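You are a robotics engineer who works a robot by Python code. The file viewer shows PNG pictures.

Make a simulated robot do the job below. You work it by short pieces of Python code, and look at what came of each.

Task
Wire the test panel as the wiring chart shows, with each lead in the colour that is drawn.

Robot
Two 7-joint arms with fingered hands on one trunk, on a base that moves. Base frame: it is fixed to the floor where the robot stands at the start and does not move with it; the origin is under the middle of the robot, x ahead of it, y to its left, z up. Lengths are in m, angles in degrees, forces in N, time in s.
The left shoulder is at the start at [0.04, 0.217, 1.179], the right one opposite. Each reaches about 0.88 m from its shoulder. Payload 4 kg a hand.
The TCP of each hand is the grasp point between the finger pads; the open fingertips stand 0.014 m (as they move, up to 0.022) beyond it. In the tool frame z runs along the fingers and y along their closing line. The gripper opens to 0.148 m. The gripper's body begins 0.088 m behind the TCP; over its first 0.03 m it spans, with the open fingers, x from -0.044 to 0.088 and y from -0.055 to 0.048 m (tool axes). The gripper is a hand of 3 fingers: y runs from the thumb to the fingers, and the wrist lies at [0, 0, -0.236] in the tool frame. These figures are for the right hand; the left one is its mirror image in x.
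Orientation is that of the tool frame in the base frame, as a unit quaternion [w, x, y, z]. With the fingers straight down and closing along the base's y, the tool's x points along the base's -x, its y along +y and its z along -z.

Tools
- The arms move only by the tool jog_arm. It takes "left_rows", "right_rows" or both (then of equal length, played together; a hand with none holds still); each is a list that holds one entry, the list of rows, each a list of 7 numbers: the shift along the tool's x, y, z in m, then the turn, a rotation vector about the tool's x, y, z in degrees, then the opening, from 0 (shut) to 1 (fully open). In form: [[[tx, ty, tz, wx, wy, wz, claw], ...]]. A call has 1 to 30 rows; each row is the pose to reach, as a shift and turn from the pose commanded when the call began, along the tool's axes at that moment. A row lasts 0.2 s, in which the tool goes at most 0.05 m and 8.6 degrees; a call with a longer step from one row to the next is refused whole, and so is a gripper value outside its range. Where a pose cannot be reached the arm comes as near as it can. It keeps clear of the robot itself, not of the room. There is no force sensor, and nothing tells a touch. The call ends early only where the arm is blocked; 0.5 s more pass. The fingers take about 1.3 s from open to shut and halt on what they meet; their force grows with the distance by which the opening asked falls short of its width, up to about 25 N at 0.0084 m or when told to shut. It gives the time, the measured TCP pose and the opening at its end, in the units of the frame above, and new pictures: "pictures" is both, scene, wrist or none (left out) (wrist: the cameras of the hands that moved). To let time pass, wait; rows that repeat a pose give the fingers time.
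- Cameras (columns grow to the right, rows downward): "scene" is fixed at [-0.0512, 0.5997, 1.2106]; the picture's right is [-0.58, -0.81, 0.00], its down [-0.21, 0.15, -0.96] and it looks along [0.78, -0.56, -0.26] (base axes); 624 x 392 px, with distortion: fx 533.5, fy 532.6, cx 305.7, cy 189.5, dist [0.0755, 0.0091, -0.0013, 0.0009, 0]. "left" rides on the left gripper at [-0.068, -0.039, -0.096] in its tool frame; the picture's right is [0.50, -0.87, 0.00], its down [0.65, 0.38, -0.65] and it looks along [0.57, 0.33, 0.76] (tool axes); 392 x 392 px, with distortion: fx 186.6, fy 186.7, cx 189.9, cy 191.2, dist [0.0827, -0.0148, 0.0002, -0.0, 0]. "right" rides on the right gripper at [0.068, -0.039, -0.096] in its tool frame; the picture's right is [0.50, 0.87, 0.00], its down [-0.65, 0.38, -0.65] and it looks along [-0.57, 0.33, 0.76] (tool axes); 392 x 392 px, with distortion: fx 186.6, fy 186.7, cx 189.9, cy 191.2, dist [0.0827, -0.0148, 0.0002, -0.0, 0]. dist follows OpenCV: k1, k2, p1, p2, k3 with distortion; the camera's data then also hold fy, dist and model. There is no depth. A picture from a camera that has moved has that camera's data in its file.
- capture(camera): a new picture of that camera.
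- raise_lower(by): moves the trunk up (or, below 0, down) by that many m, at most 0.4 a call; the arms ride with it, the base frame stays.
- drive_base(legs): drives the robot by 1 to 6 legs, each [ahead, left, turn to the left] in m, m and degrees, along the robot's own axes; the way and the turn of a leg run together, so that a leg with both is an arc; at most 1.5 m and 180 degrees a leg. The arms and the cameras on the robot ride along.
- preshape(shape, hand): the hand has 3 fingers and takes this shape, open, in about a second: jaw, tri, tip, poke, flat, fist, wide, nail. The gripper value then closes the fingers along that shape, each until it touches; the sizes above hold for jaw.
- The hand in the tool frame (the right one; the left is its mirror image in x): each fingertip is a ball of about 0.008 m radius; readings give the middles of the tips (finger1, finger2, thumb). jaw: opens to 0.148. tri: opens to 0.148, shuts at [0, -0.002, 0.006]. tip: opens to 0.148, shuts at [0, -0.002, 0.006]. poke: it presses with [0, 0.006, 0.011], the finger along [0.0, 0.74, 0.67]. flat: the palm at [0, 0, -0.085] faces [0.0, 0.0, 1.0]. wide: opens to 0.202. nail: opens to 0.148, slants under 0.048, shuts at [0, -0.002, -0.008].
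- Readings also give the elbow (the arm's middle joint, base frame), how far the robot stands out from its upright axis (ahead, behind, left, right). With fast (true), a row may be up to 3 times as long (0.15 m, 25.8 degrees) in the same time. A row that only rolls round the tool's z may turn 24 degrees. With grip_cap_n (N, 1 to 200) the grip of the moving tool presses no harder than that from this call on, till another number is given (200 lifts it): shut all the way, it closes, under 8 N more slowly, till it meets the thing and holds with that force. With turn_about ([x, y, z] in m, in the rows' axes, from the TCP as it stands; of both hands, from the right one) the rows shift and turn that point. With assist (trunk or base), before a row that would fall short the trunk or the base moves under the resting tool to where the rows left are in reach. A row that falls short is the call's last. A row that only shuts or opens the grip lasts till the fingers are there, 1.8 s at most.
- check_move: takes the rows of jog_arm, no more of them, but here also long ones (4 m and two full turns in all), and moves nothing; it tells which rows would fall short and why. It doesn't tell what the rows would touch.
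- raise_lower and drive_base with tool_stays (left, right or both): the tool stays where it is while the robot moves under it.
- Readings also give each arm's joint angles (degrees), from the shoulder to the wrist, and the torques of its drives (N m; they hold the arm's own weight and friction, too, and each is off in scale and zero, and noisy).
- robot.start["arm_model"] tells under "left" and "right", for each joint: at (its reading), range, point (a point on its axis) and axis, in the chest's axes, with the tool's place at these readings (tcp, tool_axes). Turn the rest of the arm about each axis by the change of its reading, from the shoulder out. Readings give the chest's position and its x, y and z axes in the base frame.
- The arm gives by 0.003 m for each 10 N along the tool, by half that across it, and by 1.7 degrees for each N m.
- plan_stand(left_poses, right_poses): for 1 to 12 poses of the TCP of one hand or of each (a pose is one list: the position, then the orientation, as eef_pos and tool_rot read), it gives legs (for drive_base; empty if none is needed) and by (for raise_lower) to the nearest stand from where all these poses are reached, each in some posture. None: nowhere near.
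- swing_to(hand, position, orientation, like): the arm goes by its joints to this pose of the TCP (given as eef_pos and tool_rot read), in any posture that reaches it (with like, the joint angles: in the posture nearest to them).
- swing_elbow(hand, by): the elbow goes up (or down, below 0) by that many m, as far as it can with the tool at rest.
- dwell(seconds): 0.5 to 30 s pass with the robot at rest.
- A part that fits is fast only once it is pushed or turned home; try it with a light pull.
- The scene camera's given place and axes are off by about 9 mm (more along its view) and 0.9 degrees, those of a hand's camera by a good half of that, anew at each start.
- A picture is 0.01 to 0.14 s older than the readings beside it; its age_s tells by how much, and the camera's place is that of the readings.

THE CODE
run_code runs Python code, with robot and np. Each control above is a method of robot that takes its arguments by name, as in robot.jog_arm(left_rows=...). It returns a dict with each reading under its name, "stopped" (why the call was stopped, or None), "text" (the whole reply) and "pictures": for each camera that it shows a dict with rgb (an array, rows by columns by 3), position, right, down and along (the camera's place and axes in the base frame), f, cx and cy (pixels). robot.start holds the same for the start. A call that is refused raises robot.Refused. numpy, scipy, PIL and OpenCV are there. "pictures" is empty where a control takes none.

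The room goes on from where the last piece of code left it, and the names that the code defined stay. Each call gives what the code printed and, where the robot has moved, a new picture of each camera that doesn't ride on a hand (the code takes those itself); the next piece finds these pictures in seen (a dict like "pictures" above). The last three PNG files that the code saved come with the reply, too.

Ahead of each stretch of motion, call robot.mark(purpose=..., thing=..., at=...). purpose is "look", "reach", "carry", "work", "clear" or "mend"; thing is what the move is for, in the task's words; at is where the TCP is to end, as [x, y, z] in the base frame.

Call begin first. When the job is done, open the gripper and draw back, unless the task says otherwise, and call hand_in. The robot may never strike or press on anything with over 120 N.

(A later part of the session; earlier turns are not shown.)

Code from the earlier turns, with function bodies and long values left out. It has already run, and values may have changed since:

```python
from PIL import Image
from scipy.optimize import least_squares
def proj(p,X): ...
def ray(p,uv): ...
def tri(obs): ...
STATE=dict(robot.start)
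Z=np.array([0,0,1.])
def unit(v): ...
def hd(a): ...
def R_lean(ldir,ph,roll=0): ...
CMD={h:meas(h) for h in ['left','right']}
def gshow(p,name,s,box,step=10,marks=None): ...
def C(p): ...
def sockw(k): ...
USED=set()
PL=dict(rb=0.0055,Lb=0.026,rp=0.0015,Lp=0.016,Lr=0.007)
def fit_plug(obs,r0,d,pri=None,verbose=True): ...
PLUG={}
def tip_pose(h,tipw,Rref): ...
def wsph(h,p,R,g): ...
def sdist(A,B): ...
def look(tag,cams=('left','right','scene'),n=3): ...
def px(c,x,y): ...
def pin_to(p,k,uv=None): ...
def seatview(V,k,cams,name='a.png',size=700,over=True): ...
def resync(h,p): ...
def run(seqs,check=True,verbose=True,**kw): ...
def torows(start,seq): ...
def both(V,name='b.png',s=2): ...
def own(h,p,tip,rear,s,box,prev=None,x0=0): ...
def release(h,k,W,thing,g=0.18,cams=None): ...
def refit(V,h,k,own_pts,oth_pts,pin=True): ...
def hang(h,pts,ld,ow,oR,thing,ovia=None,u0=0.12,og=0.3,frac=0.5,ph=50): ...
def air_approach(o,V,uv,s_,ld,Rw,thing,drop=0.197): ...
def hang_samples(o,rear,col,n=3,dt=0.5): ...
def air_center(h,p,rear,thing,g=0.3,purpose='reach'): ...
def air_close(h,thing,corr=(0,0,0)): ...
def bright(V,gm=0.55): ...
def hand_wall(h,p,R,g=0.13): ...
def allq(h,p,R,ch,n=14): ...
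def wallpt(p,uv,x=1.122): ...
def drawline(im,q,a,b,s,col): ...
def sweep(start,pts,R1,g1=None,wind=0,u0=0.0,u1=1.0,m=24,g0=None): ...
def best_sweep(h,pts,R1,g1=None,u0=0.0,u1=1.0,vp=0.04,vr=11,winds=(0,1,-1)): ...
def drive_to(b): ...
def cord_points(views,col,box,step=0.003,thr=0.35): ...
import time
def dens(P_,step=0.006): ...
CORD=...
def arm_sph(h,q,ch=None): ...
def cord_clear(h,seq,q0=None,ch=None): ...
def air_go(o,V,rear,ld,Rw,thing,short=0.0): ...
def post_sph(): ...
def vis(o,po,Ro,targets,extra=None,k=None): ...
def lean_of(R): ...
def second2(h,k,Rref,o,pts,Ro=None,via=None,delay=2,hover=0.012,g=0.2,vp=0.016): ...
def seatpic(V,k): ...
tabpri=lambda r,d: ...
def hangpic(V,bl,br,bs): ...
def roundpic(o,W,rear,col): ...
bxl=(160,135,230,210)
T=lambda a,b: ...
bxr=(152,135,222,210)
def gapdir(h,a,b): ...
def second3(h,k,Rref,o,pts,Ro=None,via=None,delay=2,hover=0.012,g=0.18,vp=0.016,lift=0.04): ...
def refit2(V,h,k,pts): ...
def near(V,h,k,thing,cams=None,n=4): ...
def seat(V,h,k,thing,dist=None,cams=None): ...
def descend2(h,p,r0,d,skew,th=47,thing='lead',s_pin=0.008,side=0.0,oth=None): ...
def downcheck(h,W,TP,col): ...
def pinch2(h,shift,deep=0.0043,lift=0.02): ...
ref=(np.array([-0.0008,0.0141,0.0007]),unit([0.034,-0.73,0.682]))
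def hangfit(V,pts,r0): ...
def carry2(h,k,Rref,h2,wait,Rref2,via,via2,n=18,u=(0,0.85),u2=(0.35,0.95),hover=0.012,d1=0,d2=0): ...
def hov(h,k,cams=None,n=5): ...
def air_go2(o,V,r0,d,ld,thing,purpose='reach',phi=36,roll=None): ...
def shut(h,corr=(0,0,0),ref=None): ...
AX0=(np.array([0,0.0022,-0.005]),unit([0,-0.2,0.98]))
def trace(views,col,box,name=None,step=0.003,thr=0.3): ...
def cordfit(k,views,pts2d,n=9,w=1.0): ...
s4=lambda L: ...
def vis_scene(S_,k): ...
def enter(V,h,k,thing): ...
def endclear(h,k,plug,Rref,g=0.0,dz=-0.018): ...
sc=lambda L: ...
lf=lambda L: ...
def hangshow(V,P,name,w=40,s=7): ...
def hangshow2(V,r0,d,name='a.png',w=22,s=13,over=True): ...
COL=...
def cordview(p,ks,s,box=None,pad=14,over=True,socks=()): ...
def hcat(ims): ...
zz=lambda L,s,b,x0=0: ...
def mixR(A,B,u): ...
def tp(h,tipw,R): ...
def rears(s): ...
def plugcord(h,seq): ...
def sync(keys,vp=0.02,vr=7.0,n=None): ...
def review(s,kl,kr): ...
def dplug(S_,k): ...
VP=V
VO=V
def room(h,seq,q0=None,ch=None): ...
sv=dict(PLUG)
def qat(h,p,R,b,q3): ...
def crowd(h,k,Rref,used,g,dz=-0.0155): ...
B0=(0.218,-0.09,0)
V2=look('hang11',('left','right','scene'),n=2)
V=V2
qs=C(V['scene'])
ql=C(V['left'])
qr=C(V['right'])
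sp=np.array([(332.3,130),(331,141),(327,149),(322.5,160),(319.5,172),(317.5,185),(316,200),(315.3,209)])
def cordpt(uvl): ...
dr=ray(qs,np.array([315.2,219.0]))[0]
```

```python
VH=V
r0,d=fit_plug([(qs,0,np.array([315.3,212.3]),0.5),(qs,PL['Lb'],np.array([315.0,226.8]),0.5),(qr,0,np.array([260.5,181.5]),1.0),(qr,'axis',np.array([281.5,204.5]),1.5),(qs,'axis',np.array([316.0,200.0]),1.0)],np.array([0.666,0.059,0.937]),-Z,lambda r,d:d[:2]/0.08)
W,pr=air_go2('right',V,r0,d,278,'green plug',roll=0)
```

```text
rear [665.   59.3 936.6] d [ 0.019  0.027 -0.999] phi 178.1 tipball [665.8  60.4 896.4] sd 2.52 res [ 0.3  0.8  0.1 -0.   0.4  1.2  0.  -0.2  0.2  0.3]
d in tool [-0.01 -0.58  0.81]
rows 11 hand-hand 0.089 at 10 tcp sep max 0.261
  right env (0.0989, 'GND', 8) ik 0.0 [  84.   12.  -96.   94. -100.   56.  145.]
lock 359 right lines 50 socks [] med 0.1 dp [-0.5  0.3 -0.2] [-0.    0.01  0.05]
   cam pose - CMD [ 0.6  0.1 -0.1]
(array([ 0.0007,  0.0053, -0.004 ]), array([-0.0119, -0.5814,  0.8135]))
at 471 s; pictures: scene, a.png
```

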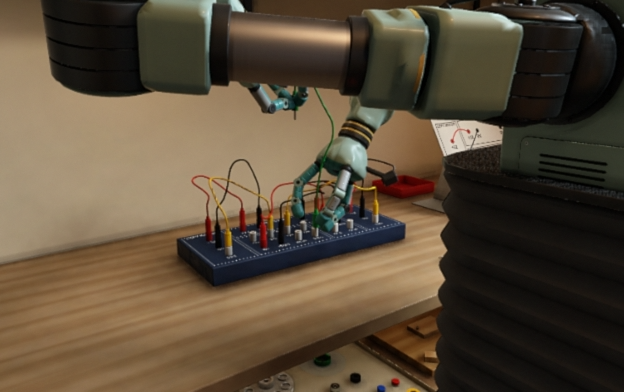

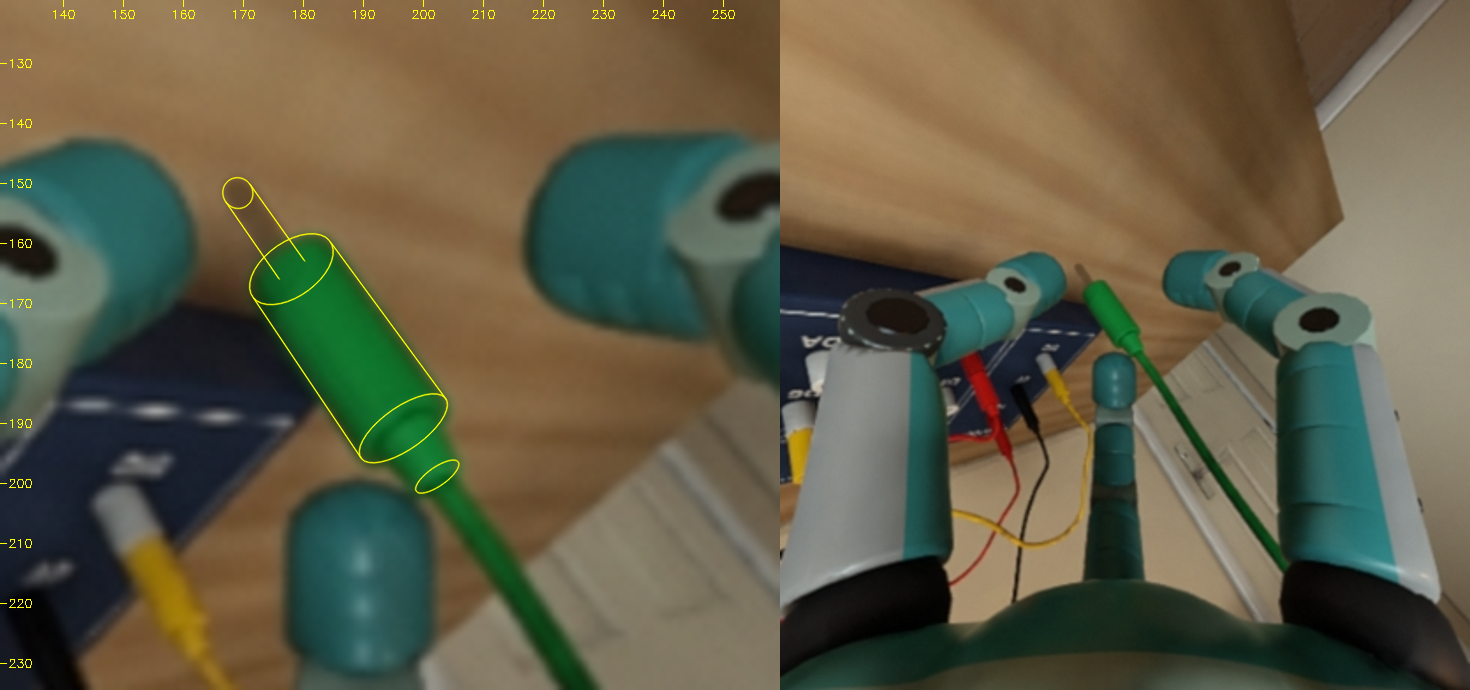

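```python
V=shut('right',(0,0,0),(np.array([0.0001,0.002,-0.0047]),unit([0,-0.27,0.96])))
```

```text
lock 360 left lines 199 socks ['D3', 'D9', 'SDA'] med 0.15 dp [-0.9 -0.4  0.3] [-0.05 -0.02 -0.  ]
   cam pose - CMD [-1.6  1.4 -0.1]
lock 361 right lines 16 socks [] med 0.16 dp [-0.3  0.  -0.4] [-0.02  0.03  0.02]
   cam pose - CMD [ 0.8 -0.2 -0.4]
[[-0.0095, 0.0005, 0.0034], [0.0097, 0.0012, 0.0035], [-0.0009, -0.0043, 0.0001]] 0.0135 [[0.0099, 0.0042, 0.0025], [-0.0096, 0.004, 0.0026], [-0.0004, -0.0121, 0.0024]] 0.0183
at 473 s; pictures: scene, a.png
```

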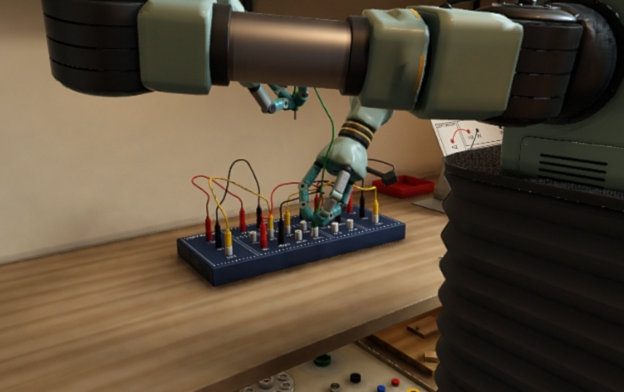

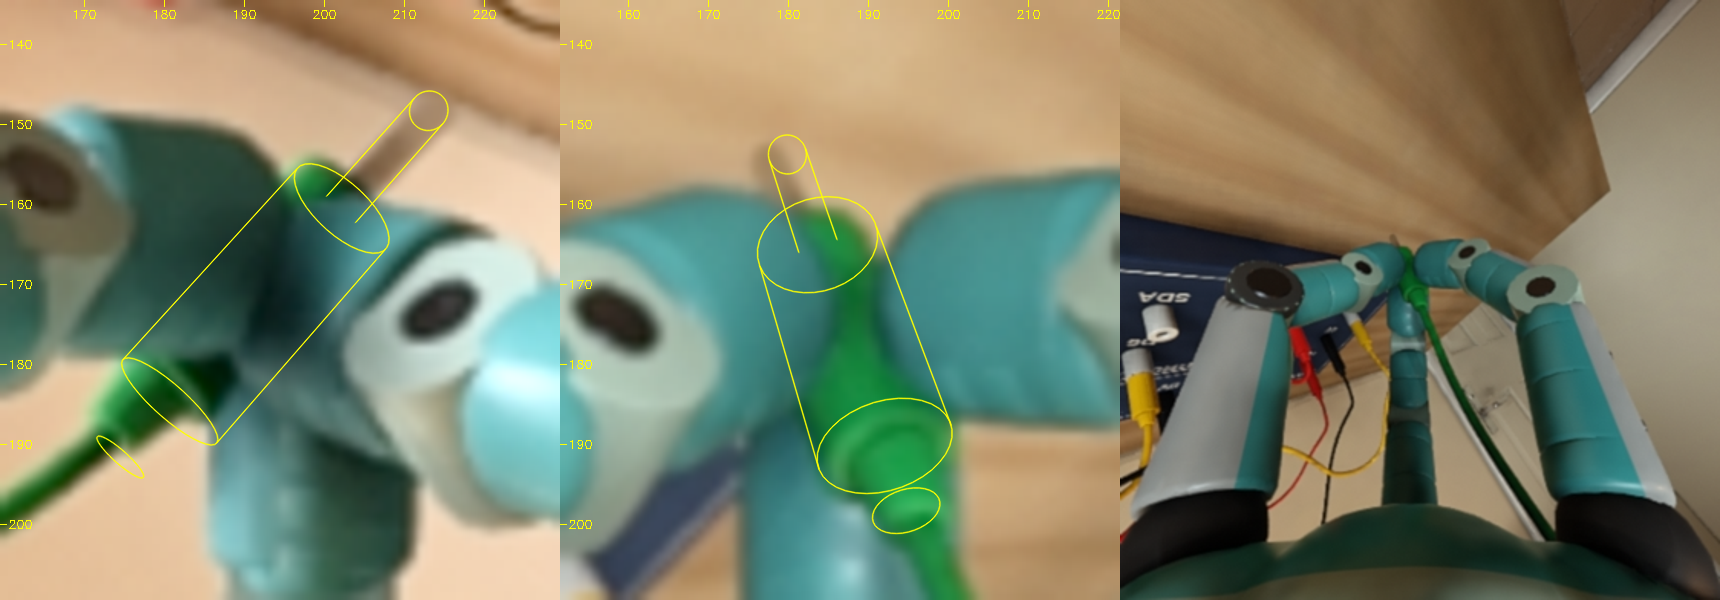

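```python
own('left',V['left'],(428,108),(163,395),8,bxl); own('right',V['right'],(772,162),(886,460),8,bxr,x0=560); VS=V
a,_=cordview(VH['left'],['yelR'],6,(180,50,360,160),over=False); b,_=cordview(VO['scene'],['yelR'],7,(255,160,385,250),over=False); Image.fromarray(hcat([a,b])).save('a.png')
a,_=cordview(VH['right'],['yelR'],6,(80,180,200,300),over=False); b,_=cordview(VO['left'],['yelR'],4,(0,130,160,310),over=False); c,_=cordview(VP['right'],['yelR'],6,(80,180,200,300),over=False); Image.fromarray(hcat([a,b,c])).save('b.png')
```

```text
rear [-0.3 12.   1.1] d [ 0.001 -0.73   0.684] phi 46.9 tipball [ -0.2 -17.3  28.6] sd 1.03 res [-0.1  0.1  0.3  0.1 -0.4  0.3  0.1 -0.2 -0.2 -0.1  0.2  0.4]
rear [ 0.2  2.1 -6.3] d [-0.014 -0.304  0.953] phi 17.7 tipball [ -0.4 -10.1  32. ] sd 0.92 res [ 0.1 -0.  -0.1 -0.2  0.3  0.1 -0.3 -0.7 -0.2  0.   0.  -0.8]
at 473 s; pictures: a.png
```

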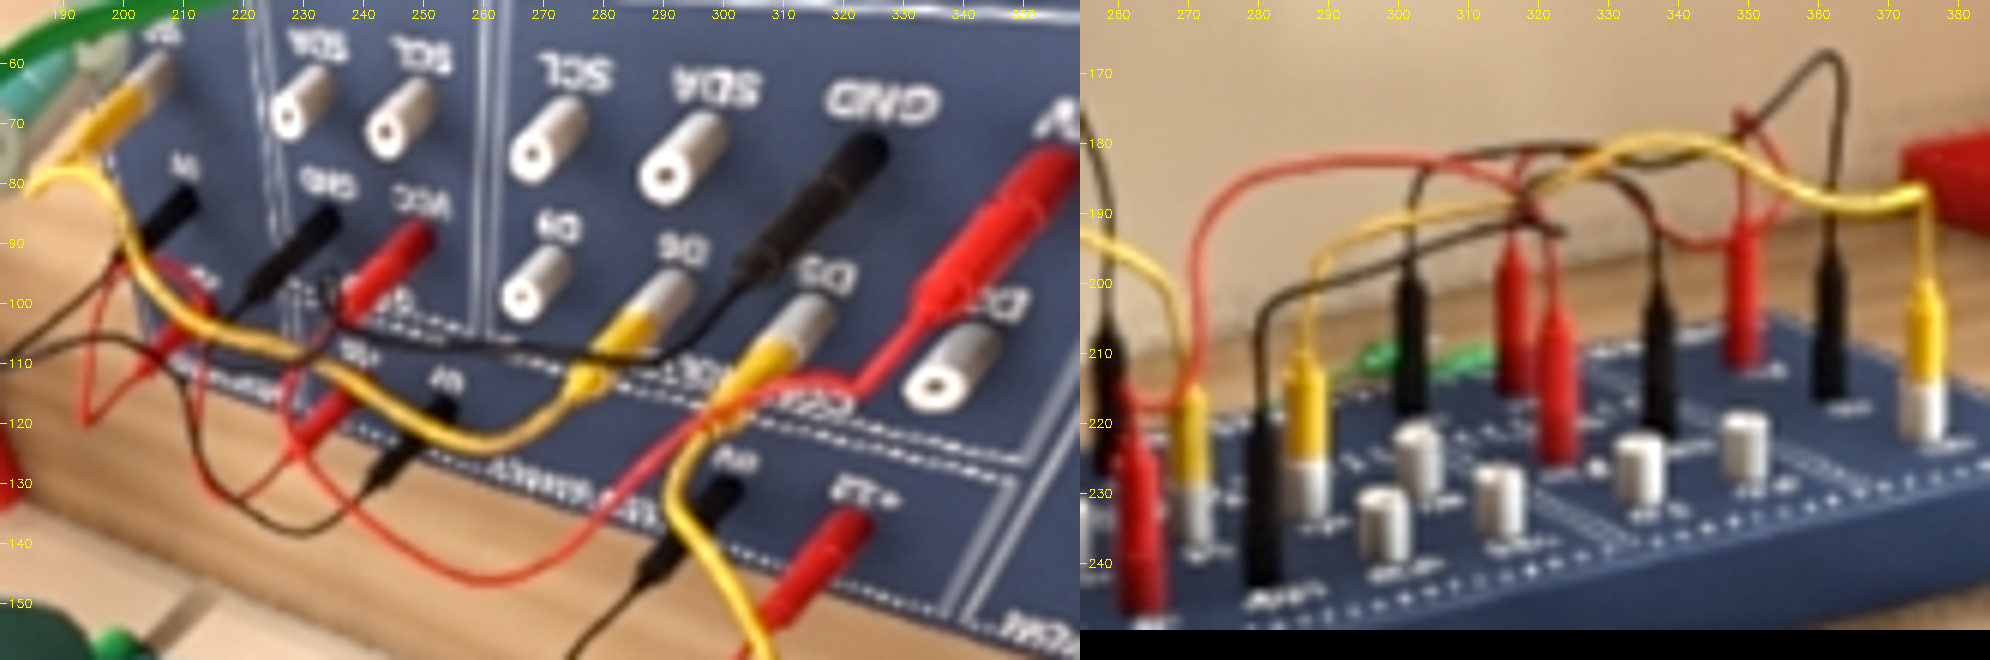

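```python
Lv=lambda L:zz(L,6,(180,50)); Sv=lambda L:zz(L,7,(255,160),1080); vs=[C(VH['left']),C(VO['scene'])]
a,b=sockw('GND')+[0,0,0.034],sockw('gG')+[0,0,0.034]; u=np.linspace(0,1,9)[:,None]; CORD['blkM']=dens(a+(b-a)*u+np.sin(np.pi*u)**0.5*[0,0,0.035])
def cordfit2(k,views,pts2d,L=0.275,n=11):
    P0=CORD[k][np.linspace(0,len(CORD[k])-1,n).astype(int)].copy()
    def f(x):
        P_=P0.copy(); P_[1:-1]=x.reshape(-1,3); u=np.linspace(0,n-1,150); D=np.array([np.interp(u,np.arange(n),P_[:,i]) for i in range(3)]).T; r=[]
        for q,pp in zip(views,pts2d):
            uv=proj(q,D); r+=list(np.linalg.norm(uv[:,None]-np.array(pp)[None],axis=2).min(0))
        return np.r_[r,(np.diff(P_,2,axis=0)/0.012).ravel(),(np.linalg.norm(np.diff(P_,axis=0),axis=1)-L/(n-1))/0.004,(P_[1]-P_[0])[:2]/0.006,(P_[-2]-P_[-1])[:2]/0.006]
    s_=least_squares(f,P0[1:-1].ravel(),x_scale=1e-2); P0[1:-1]=s_.x.reshape(-1,3); CORD[k]=dens(P0); print(k,P0.round(3).tolist(),round(s_.cost,1))
cordfit2('blkM',vs,[Lv([(700,335),(640,360),(540,355),(440,345),(370,338),(320,345),(270,368),(220,345),(240,310)]),Sv([(1263,330),(1280,295),(1380,268),(1460,235),(1520,215),(1560,175),(1620,178),(1655,225)])],L=0.23)
cordfit2('yelR',vs,[Lv([(560,410),(490,445),(420,425),(350,385),(280,345),(200,320),(140,265),(110,195),(75,172),(30,185)]),Sv([(1310,280),(1340,240),(1420,215),(1500,207),(1570,175),(1650,138),(1720,150),(1790,192),(1860,203),(1920,190)])])
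cordfit2('redM',vs,[Lv([(880,360),(820,382),(740,400),(650,465),(560,555),(480,582),(390,550),(300,460),(285,400),(310,350)]),Sv([(1150,400),(1195,350),(1200,240),(1250,180),(1370,160),(1470,170),(1530,200),(1556,250)])])
print('curl',tri([vs[0],vs[1]],[np.array(Lv([(328,290)])[0]),np.array(Sv([(1555,230)])[0])]))
COL['blkM']=(0,255,255)
a,_=cordview(VH['right'],['yelR','blkM','redM'],6,(80,180,200,300)); b,_=cordview(VO['left'],['yelR','blkM','redM'],4,(0,130,160,310)); c,_=cordview(VP['right'],['yelR','blkM','redM'],6,(80,180,200,300)); Image.fromarray(hcat([a,b,c])[:,:2000]).save('a.png')
```

```text
blkM [[0.797, 0.048, 0.891], [0.801, 0.045, 0.915], [0.799, 0.029, 0.929], [0.796, 0.007, 0.927], [0.799, -0.015, 0.93], [0.801, -0.038, 0.93], [0.808, -0.061, 0.934], [0.82, -0.081, 0.938], [0.825, -0.103, 0.93], [0.829, -0.119, 0.913], [0.832, -0.126, 0.892]] 7.0
yelR [[0.84, 0.005, 0.89], [0.84, 0.002, 0.918], [0.827, -0.019, 0.931], [0.813, -0.044, 0.934], [0.797, -0.066, 0.943], [0.788, -0.088, 0.953], [0.777, -0.111, 0.945], [0.769, -0.133, 0.93], [0.767, -0.16, 0.925], [0.777, -0.185, 0.924], [0.785, -0.193, 0.903]] 12.2
redM [[0.8, 0.088, 0.893], [0.803, 0.081, 0.911], [0.816, 0.058, 0.908], [0.838, 0.041, 0.914], [0.862, 0.027, 0.925], [0.877, 0.007, 0.935], [0.878, -0.02, 0.939], [0.867, -0.046, 0.938], [0.851, -0.068, 0.934], [0.836, -0.085, 0.92], [0.835, -0.086, 0.895]] 14.5
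Traceback (most recent call last):
  File "code265", line 14, in <module>
    print('curl',tri([vs[0],vs[1]],[np.array(Lv([(328,290)])[0]),np.array(Sv([(1555,230)])[0])]))
                 ~~~^^^^^^^^^^^^^^^^^^^^^^^^^^^^^^^^^^^^^^^^^^^^^^^^^^^^^^^^^^^^^^^^^^^^^^^^^^^^
TypeError: tri() takes 1 positional argument but 2 were given
at 473 s; pictures: none, as the robot has not moved
```

```python
print('curl',tri([(vs[0],np.array(Lv([(328,290)])[0])),(vs[1],np.array(Sv([(1555,230)])[0]))]))
resync('left',VS['left']); resync('right',VS['right']); RL0,RR0=CMD['left'][1],CMD['right'][1]; gL=sockw('SCL')
RL1=tip_pose('left',gL,R_lean(116,45))[1]; print(lean_of(RL1))
pl,_=tp('left',gL+[0,0,0.012],RL1); SL=wsph('left',pl,RL1,0)
for w in ((0.715,-0.175,0.885),(0.725,-0.16,0.885),(0.70,-0.18,0.885),(0.715,-0.16,0.90),(0.70,-0.16,0.885)):
    for ld in (260,275,290):
        p,R=tip_pose('right',w,R_lean(ld,17,0)); S_=wsph('right',p,R,0)
        print(w,ld,'hh',round(sdist(SL,S_),3),vis('right',p,R,[gL,gL+[0,0,0.014],gL+[0,0,0.028]],SL,'SCL'),round(min(np.min(np.linalg.norm(S_[:,None,:3]-CORD[k][None],axis=2)-S_[:,3:4]) for k in CORD),3))
```

```text
curl (array([ 0.7879, -0.0493,  0.9303]), [array([-0.3, -0.1]), array([-0.2,  0.1])])
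115.92602676761061
(0.715, -0.175, 0.885) 260 hh 0.118 [(-0.006, 17, 0.29), (-0.005, 19, 0.28), (-0.003, 21, 0.27)] 0.019
(0.715, -0.175, 0.885) 275 hh 0.111 [(0.007, 12, 0.29), (0.008, 14, 0.29), (0.006, 16, 0.28)] 0.02
(0.715, -0.175, 0.885) 290 hh 0.103 [(-0.004, 10, 0.29), (-0.003, 13, 0.29), (-0.001, 15, 0.28)] 0.022
(0.725, -0.16, 0.885) 260 hh 0.101 [(-0.008, 16, 0.27), (-0.004, 17, 0.27), (-0.004, 19, 0.26)] 0.008
(0.725, -0.16, 0.885) 275 hh 0.095 [(0.006, 10, 0.28), (0.007, 13, 0.27), (0.006, 15, 0.26)] 0.01
(0.725, -0.16, 0.885) 290 hh 0.088 [(-0.005, 8, 0.28), (-0.003, 11, 0.27), (-0.0, 13, 0.26)] 0.014
(0.7, -0.18, 0.885) 260 hh 0.125 [(-0.002, 17, 0.3), (-0.002, 19, 0.29), (0.0, 20, 0.29)] 0.033
(0.7, -0.18, 0.885) 275 hh 0.117 [(0.01, 12, 0.3), (0.012, 14, 0.3), (0.006, 17, 0.29)] 0.033
(0.7, -0.18, 0.885) 290 hh 0.108 [(-0.009, 12, 0.3), (-0.005, 14, 0.3), (-0.006, 16, 0.29)] 0.036
(0.715, -0.16, 0.9) 260 hh 0.104 [(-0.005, 14, 0.29), (-0.005, 15, 0.28), (-0.002, 17, 0.27)] 0.025
(0.715, -0.16, 0.9) 275 hh 0.098 [(0.006, 8, 0.29), (0.009, 10, 0.28), (0.005, 12, 0.27)] 0.026
(0.715, -0.16, 0.9) 290 hh 0.091 [(-0.008, 7, 0.29), (-0.007, 9, 0.28), (-0.007, 11, 0.28)] 0.029
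(0.7, -0.16, 0.885) 260 hh 0.106 [(-0.0, 14, 0.29), (0.002, 16, 0.28), (0.003, 18, 0.27)] 0.03
(0.7, -0.16, 0.885) 275 hh 0.098 [(0.004, 10, 0.29), (0.006, 12, 0.28), (0.005, 15, 0.28)] 0.032
(0.7, -0.16, 0.885) 290 hh 0.089 [(-0.006, 11, 0.29), (-0.006, 13, 0.28), (-0.01, 15, 0.28)] 0.035
at 473 s; pictures: none, as the robot has not moved
```

```python
RR1=tip_pose('right',gL,R_lean(275,17,0))[1]
tl=[(0.70,0.078,1.06),(0.718,0.04,0.99),(0.738,-0.003,0.925),(0.752,-0.03,0.887),(0.772,-0.032,0.873),gL+[0,0,0.012]]
tr=[(0.675,-0.03,0.905),(0.688,-0.125,0.905),(0.703,-0.175,0.90),(0.710,-0.178,0.897),(0.713,-0.172,0.895),(0.715,-0.165,0.895)]
ul=[0.3,0.7,1,1,1,1]; ur=[0.1,0.5,0.9,1,1,1]; vv=[0.03,0.03,0.026,0.02,0.014,0.012]
keys=[{'left':tp('left',a,mixR(RL0,RL1,u1)),'right':tp('right',b,mixR(RR0,RR1,u2)),'vp':v} for a,b,u1,u2,v in zip(tl,tr,ul,ur,vv)]
CORD['curl']=np.array([0.793,-0.048,0.930])+0.008*np.array([hd(a) for a in range(0,360,30)])
s=sync(keys); review(s,'SCL','gSCL')
t=robot.check_move(**{h+'_rows':[torows(CMD[h],s[h]+[(s[h][-1][0]-[0,0,0.038*(h=='left')],s[h][-1][1],0)])] for h in s})['text']; print(t[:100])
```

```text
rows 17 hand-hand 0.094 at 0 tcp sep max 0.204
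  left env (0.0211, 'GND', 16) ik 0.0 [  55.   37.  -61.   98. -122.   63.  147.]
  right env (0.0623, 'Rsig', 16) ik 0.0 [  89.   33.  -96.   98. -105.   81.  125.]
left cords {'redL': (0.108, 16, 6), 'blkL': (0.081, 16, 6), 'redR': (0.095, 16, 9), 'blkR': (0.106, 16, 3), 'yelL': (0.045, 16, 6), 'yelR': (0.008, 16, 4), 'redM': (0.038, 16, 6), 'blkM': (-0.006, 14, 4), 'curl': (0.012, 16, 11)}
left plug-cord {}
right cords {'redL': (0.207, 0, 15), 'blkL': (0.168, 0, 15), 'redR': (0.054, 16, 13), 'blkR': (0.065, 16, 15), 'yelL': (0.135, 0, 15), 'yelR': (0.024, 16, 12), 'redM': (0.108, 16, 15), 'blkM': (0.086, 16, 15), 'curl': (0.075, 4, 13)}
right plug-cord {}
rear sep [0.206 0.2   0.198 0.198 0.195 0.193 0.192 0.189 0.183 0.178 0.17  0.161 0.155 0.153 0.154 0.155 0.156]
right gap [(-108, 49, 0.204), (-108, 66, 0.198), (-108, 80, 0.197), (-107, 91, 0.196), (-106, 97, 0.189), (-104, 104, 0.177), (-99, 110, 0.162), (-90, 114, 0.16), (-84, 114, 0.161)]
left seated {'tab': 0.0484, 'wall': 0.2851, 'SCL': -0.0014} opened {'tab': 0.0421, 'wall': 0.2801, 'panel': 0.0029}
right seated {'tab': 0.0812, 'wall': 0.3406, 'panel': 0.0485} opened {'tab': 0.0786, 'wall': 0.3406, 'panel': 0.0455}
views [(0.007, 9, 0.29), (0.008, 11, 0.28)] [(0.025, 22, 0.18), (0.019, 20, 0.17)]
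every row is in reach
left fingertips at the last pose, as now bent (base frame): [[0.782, -0.032, 0
at 473 s; pictures: scene
```

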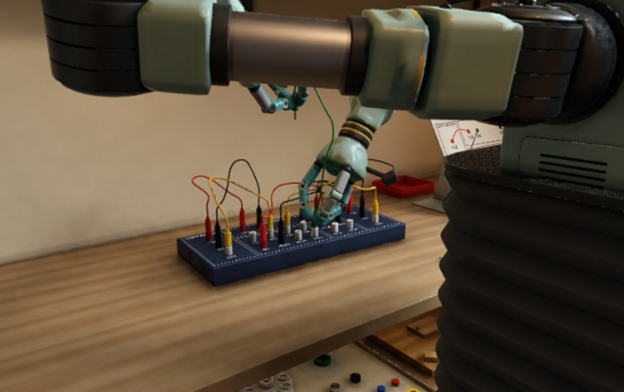

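```python
robot.mark(purpose='carry',thing='green lead',at=list(s['left'][-1][0]))
run(s); V=hov('left','SCL',('left','right','scene'))
```

```text
left t 477.4 pos [ 0.7903 -0.025   0.9021] err mm [ 1.4 -1.   0.5] deg [ 0.1 -0.2 -0.1] gap 0.0113 
   q [75.2, 41.4, -91.4, 98.6, -106.0, 39.7, 159.8] tips [[-0.0102, 0.0005, 0.0039], [0.0097, 0.0012, 0.0035], [0.0004, -0.0038, 0.0008]]
right t 477.4 pos [ 0.7177 -0.1644  0.9294] err mm [2.6 0.7 0.8] deg [ 0.2 -0.2  0.2] gap 0.0179 
   q [106.6, 27.3, -122.8, 99.0, -80.9, 57.1, 127.3] tips [[0.0088, 0.005, 0.0022], [-0.0106, 0.0042, 0.0034], [-0.0004, -0.0121, 0.0024]]
lock 363 left lines 171 socks ['gSDA'] med 0.08 dp [ 0.3 -0.1 -0.5] [0.   0.01 0.02]
   cam pose - CMD [ 1.  -0.4 -0.7]
lock 364 right lines 92 socks ['SCL'] med 0.08 dp [-1.  -0.   0.4] [-0.02  0.01  0.07]
   cam pose - CMD [ 0.8  0.5 -0.3]
tip ball - hole (mm) [ 1.02 -0.35 11.29] tilt [0.1 0.1]
{'left': (8, (162, 129, 232, 199), 0), 'right': (11, (196, 197, 248, 249), 600), 'scene': (13, (292, 191, 336, 235), 1200)}
{'left': (8, (162, 129, 232, 199), 0), 'right': (11, (196, 197, 248, 249), 600), 'scene': (13, (292, 191, 336, 235), 1200)}
at 477 s; pictures: scene, b.png, a.png, c.png
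```

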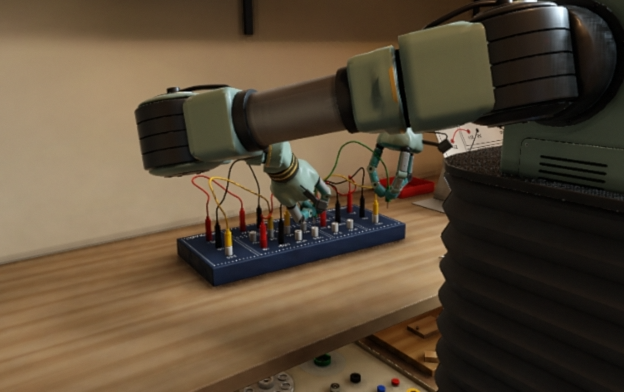

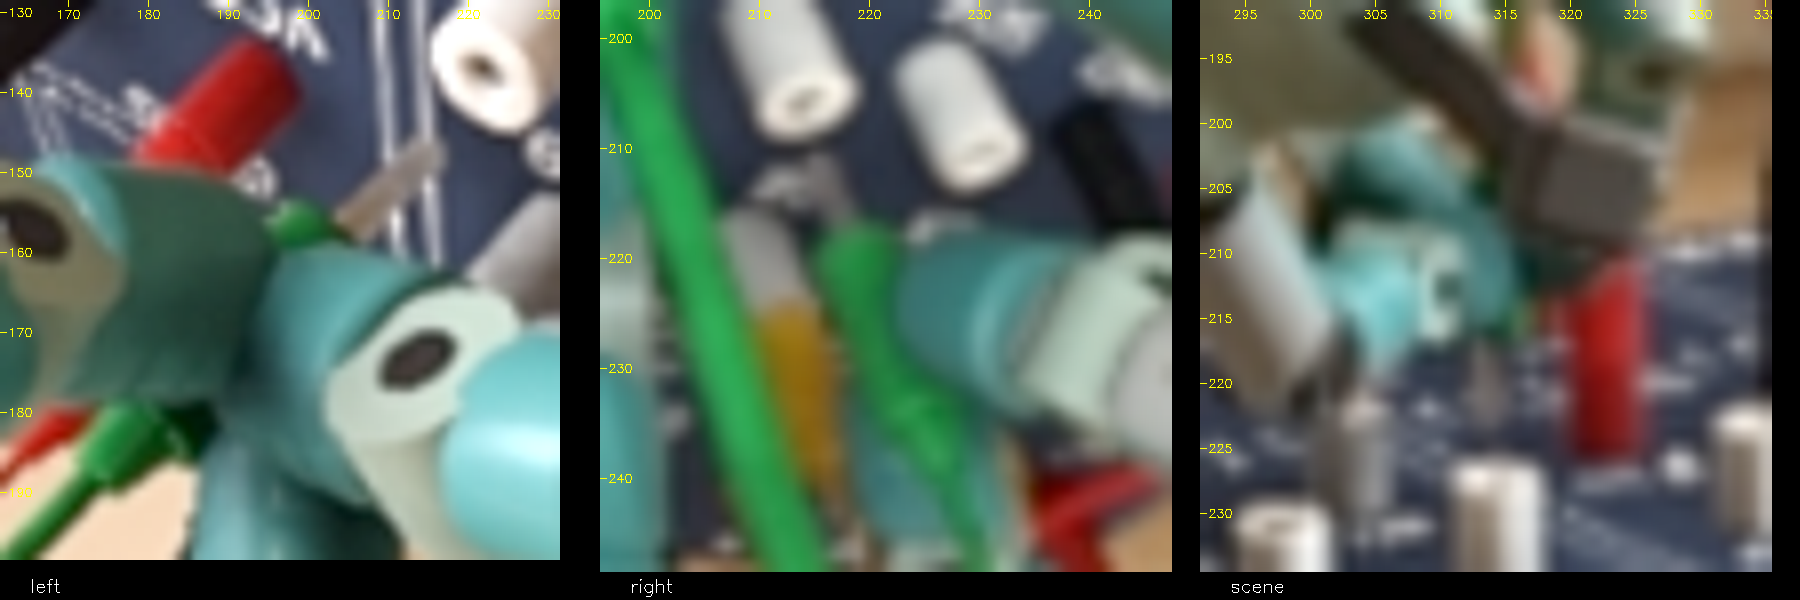

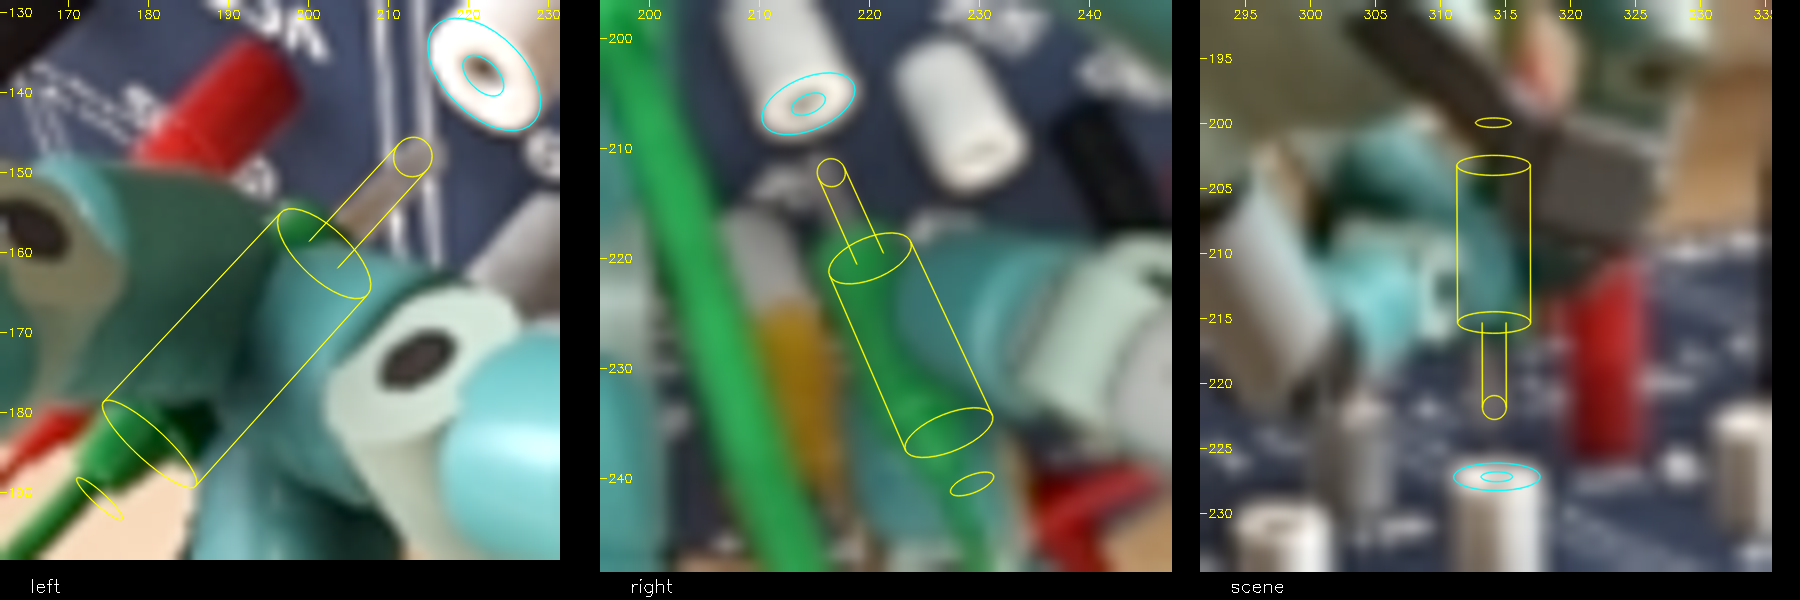

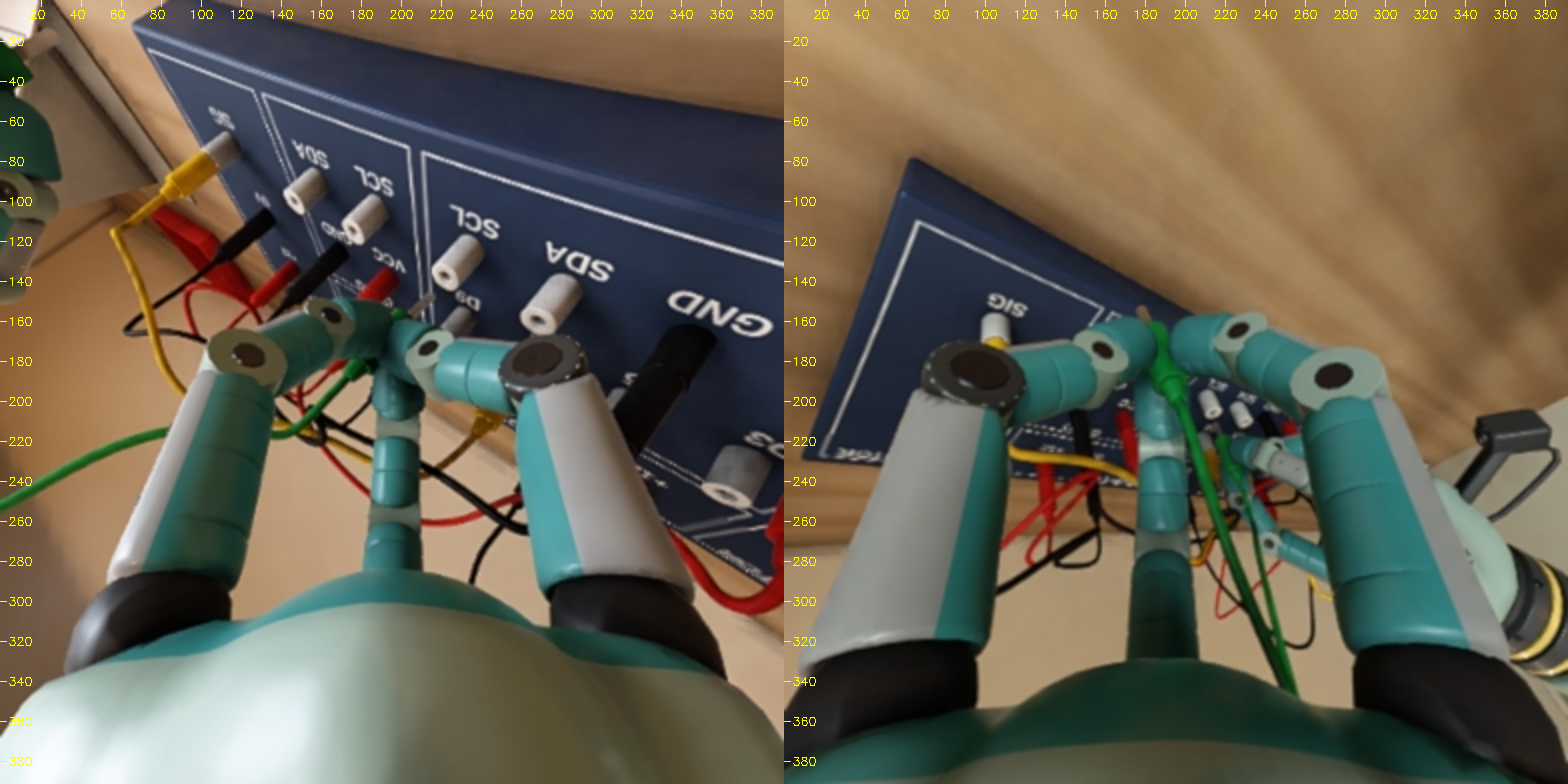

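```python
resync('left',V['left']); resync('right',V['right'])
pin_to(V['left'],'SCL',np.array(px('left',484,68))); pin_to(V['right'],'SCL',np.array(px('right',804,101)))
refit2(V,'left','SCL',{'left':{'tip':(426,158),'rear':(146,436),'relief':(94,480)},'right':{'tip':(820,170),'front':(857,250),'relief':(946,466)},'scene':{'axis':(1485,375)}})
V=near(V,'left','SCL','green plug',('left','right'))
```

```text
left socket residual [-0.  0.]
right socket residual [0. 0.]
rear [-0.4 12.1  3.2] d [ 0.035 -0.756  0.653] phi 49.2 tipball [  1.  -18.3  29.4] sd 0.42 res [-0.2 -0.2  0.4 -1.3  0.4  0.1  0.3  0.6 -0.   0.9  0.5  1.4  0.1  0.3  0.   0.6 -0.4 -0.5 -0.1  0.   1. ]
tip ball - hole (mm) [ 2.53  0.41 10.54] tilt [0.8 3.1]
lock 366 left lines 148 socks ['gSDA'] med 0.09 dp [-0.4  0.7 -0.1] [-0.03  0.03  0.01]
   cam pose - CMD [-0.7 -0.3 -0.9]
lock 367 right lines 88 socks [] med 0.08 dp [-0.9 -0.   0.4] [-0.02  0.02  0.07]
   cam pose - CMD [ 0.  -0.  -0.1]
tip ball - hole (mm) [-1.2  -0.53  2.15] tilt [-0.1 -0.2]
   tq [16.79, 1.85, 5.81, 0.84, 0.12, -0.42, -0.06]
{'left': (11, (163, 137, 225, 199), 0), 'right': (15, (198, 197, 244, 243), 700), 'scene': (13, (292, 191, 336, 235), 1200)}
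{'left': (11, (163, 137, 225, 199), 0), 'right': (15, (198, 197, 244, 243), 700), 'scene': (13, (292, 191, 336, 235), 1200)}
at 479 s; pictures: scene, b.png, a.png
```

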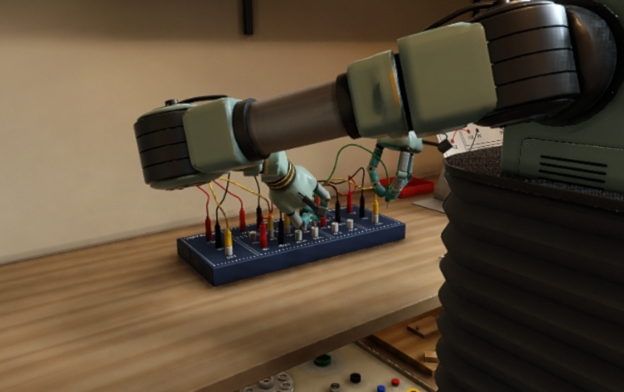

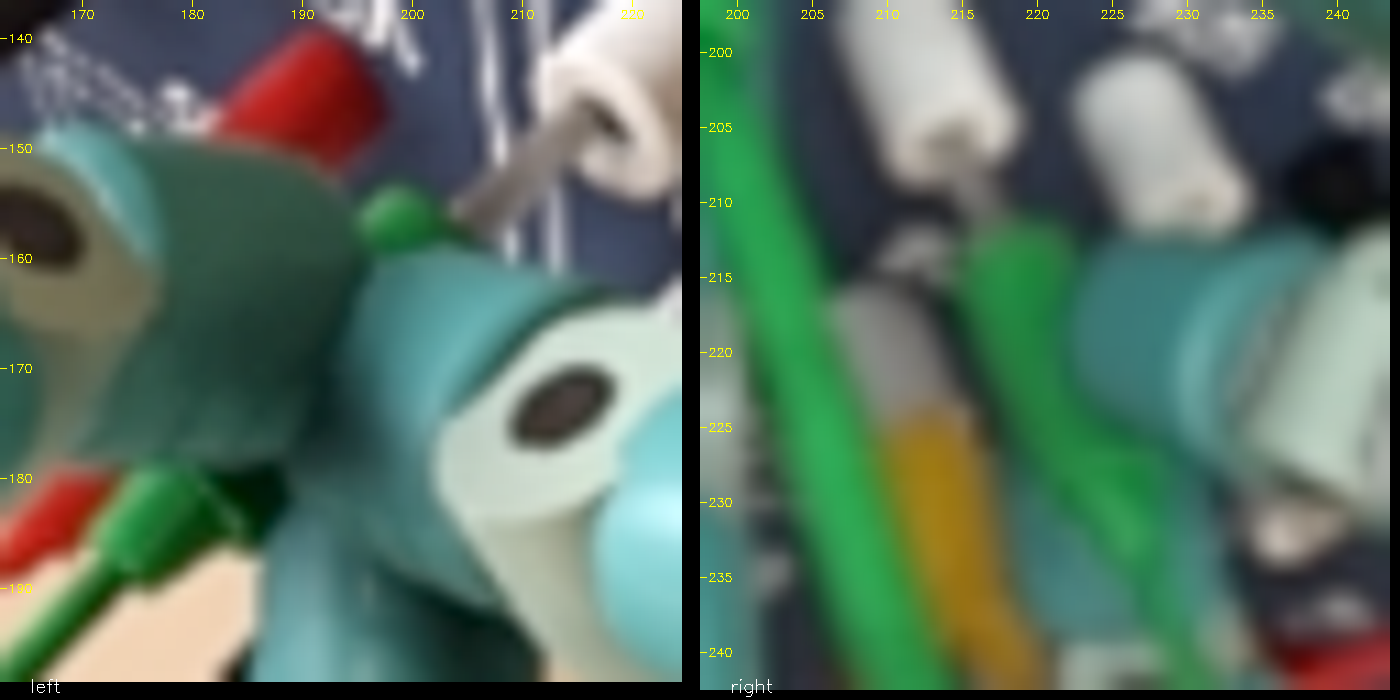

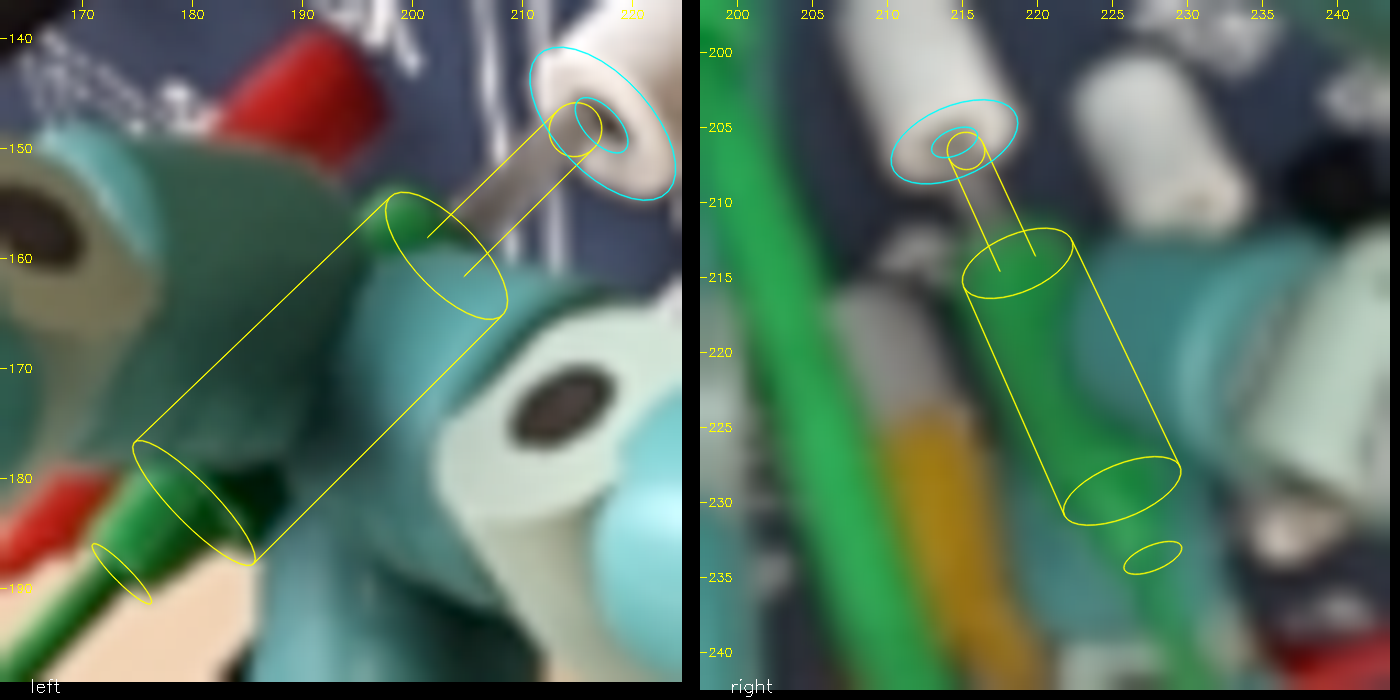

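```python
refit2(V,'left','SCL',{'left':{'tip':(573,131),'rear':(197,500),'relief':(120,568)},'right':{'axis':(978,195),'front':(1017,260),'relief':(1147,560)}})
W,ok=seat(V,'left','SCL','green plug',dist=0.023,cams=('left','right')); print(ok)
```

```text
rear [-0.5 12.1  3.4] d [ 0.045 -0.75   0.659] phi 48.7 tipball [  1.3 -18.1  29.9] sd 0.52 res [ 0.1 -0.1 -0.6  0.   0.2  0.3 -0.2 -0.6  0.3  0.3 -0.5  0.3  0.1  0.2  0.1  0.1 -0.  -0.   0.1]
tip ball - hole (mm) [-0.67 -0.83  1.97] tilt [ 0.7 -0.4]
tip ball - hole (mm) [-0.67 -0.83  1.97] tilt [ 0.7 -0.4]
lock 368 left lines 134 socks ['gSDA'] med 0.08 dp [-0.2  0.6 -0.2] [-0.03  0.07 -0.01]
   cam pose - CMD [-1.2  0.   0.5]
tip ball - hole (mm) [-0.32  0.32 -2.61] tilt [ 0.9 -0.5]
   tips [[-0.0102, 0.0005, 0.0039], [0.0097, 0.0012, 0.0035], [0.0004, -0.0038, 0.0008]] tq [16.12, 1.13, 3.81, 0.46, 0.01, -0.05, 0.01]
lock 369 left lines 106 socks ['gSDA'] med 0.07 dp [ 0.  -0.4  0.2] [-0.15  0.02  0.02]
   cam pose - CMD [-0.6  1.   9.6]
lock 370 right lines 88 socks [] med 0.08 dp [-0.6  0.2  0.3] [0.01 0.   0.01]
   cam pose - CMD [-1.8  0.3  0.8]
tip ball - hole (mm) [  0.63   0.87 -16.29] tilt [ 1.5 -1.1]
   tips [[-0.0099, 0.004, 0.0044], [0.0098, 0.0033, 0.0043], [-0.0001, -0.0022, 0.0002]] tq [8.27, 2.15, 0.5, -1.05, -0.47, 1.74, -0.03]
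{'left': (10, (163, 138, 223, 198), 0), 'right': (14, (195, 190, 237, 232), 600), 'scene': (13, (292, 191, 336, 235), 1200)}
give [-0.6  1.   9.6]
True
at 482 s; pictures: scene, a.png
```

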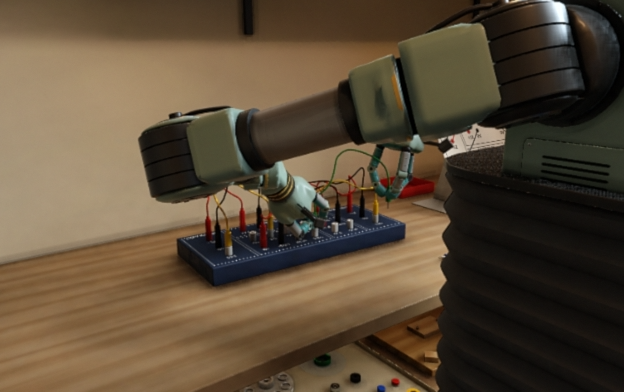

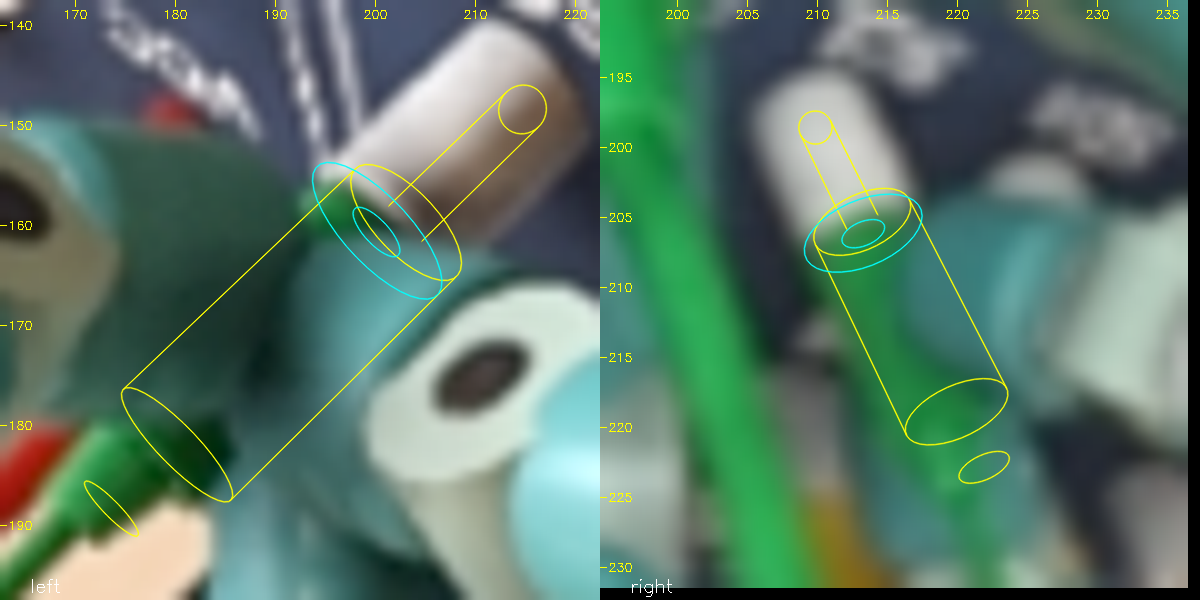

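```python
V=release('left','SCL',W,'green plug',0.2,('left','right')); print(STATE['left_fingertips']); B=bright(V,0.75)
Image.fromarray(np.hstack([seatview(B,'SCL',['left','right'],None,size=420),seatview(B,'SCL',['left','right'],None,size=420,over=False)])).save('seat.png'); both(B,'c.png')
```

```text
lock 371 left lines 113 socks ['D9', 'gSDA'] med 0.06 dp [ 0.6  1.  -0.7] [-0.07  0.06  0.1 ]
   cam pose - CMD [-1.1  0.5 -0.6]
lock 372 right lines 86 socks ['D3'] med 0.09 dp [-1.7  0.7 -0.5] [-0.07  0.07  0.09]
   cam pose - CMD [-0.7 -0.   0.3]
[[-0.0201, 0.0126, 0.0054], [0.0232, 0.0134, 0.0072], [0.0, -0.0224, 0.007]]
at 484 s; pictures: scene, seat.png, c.png
```

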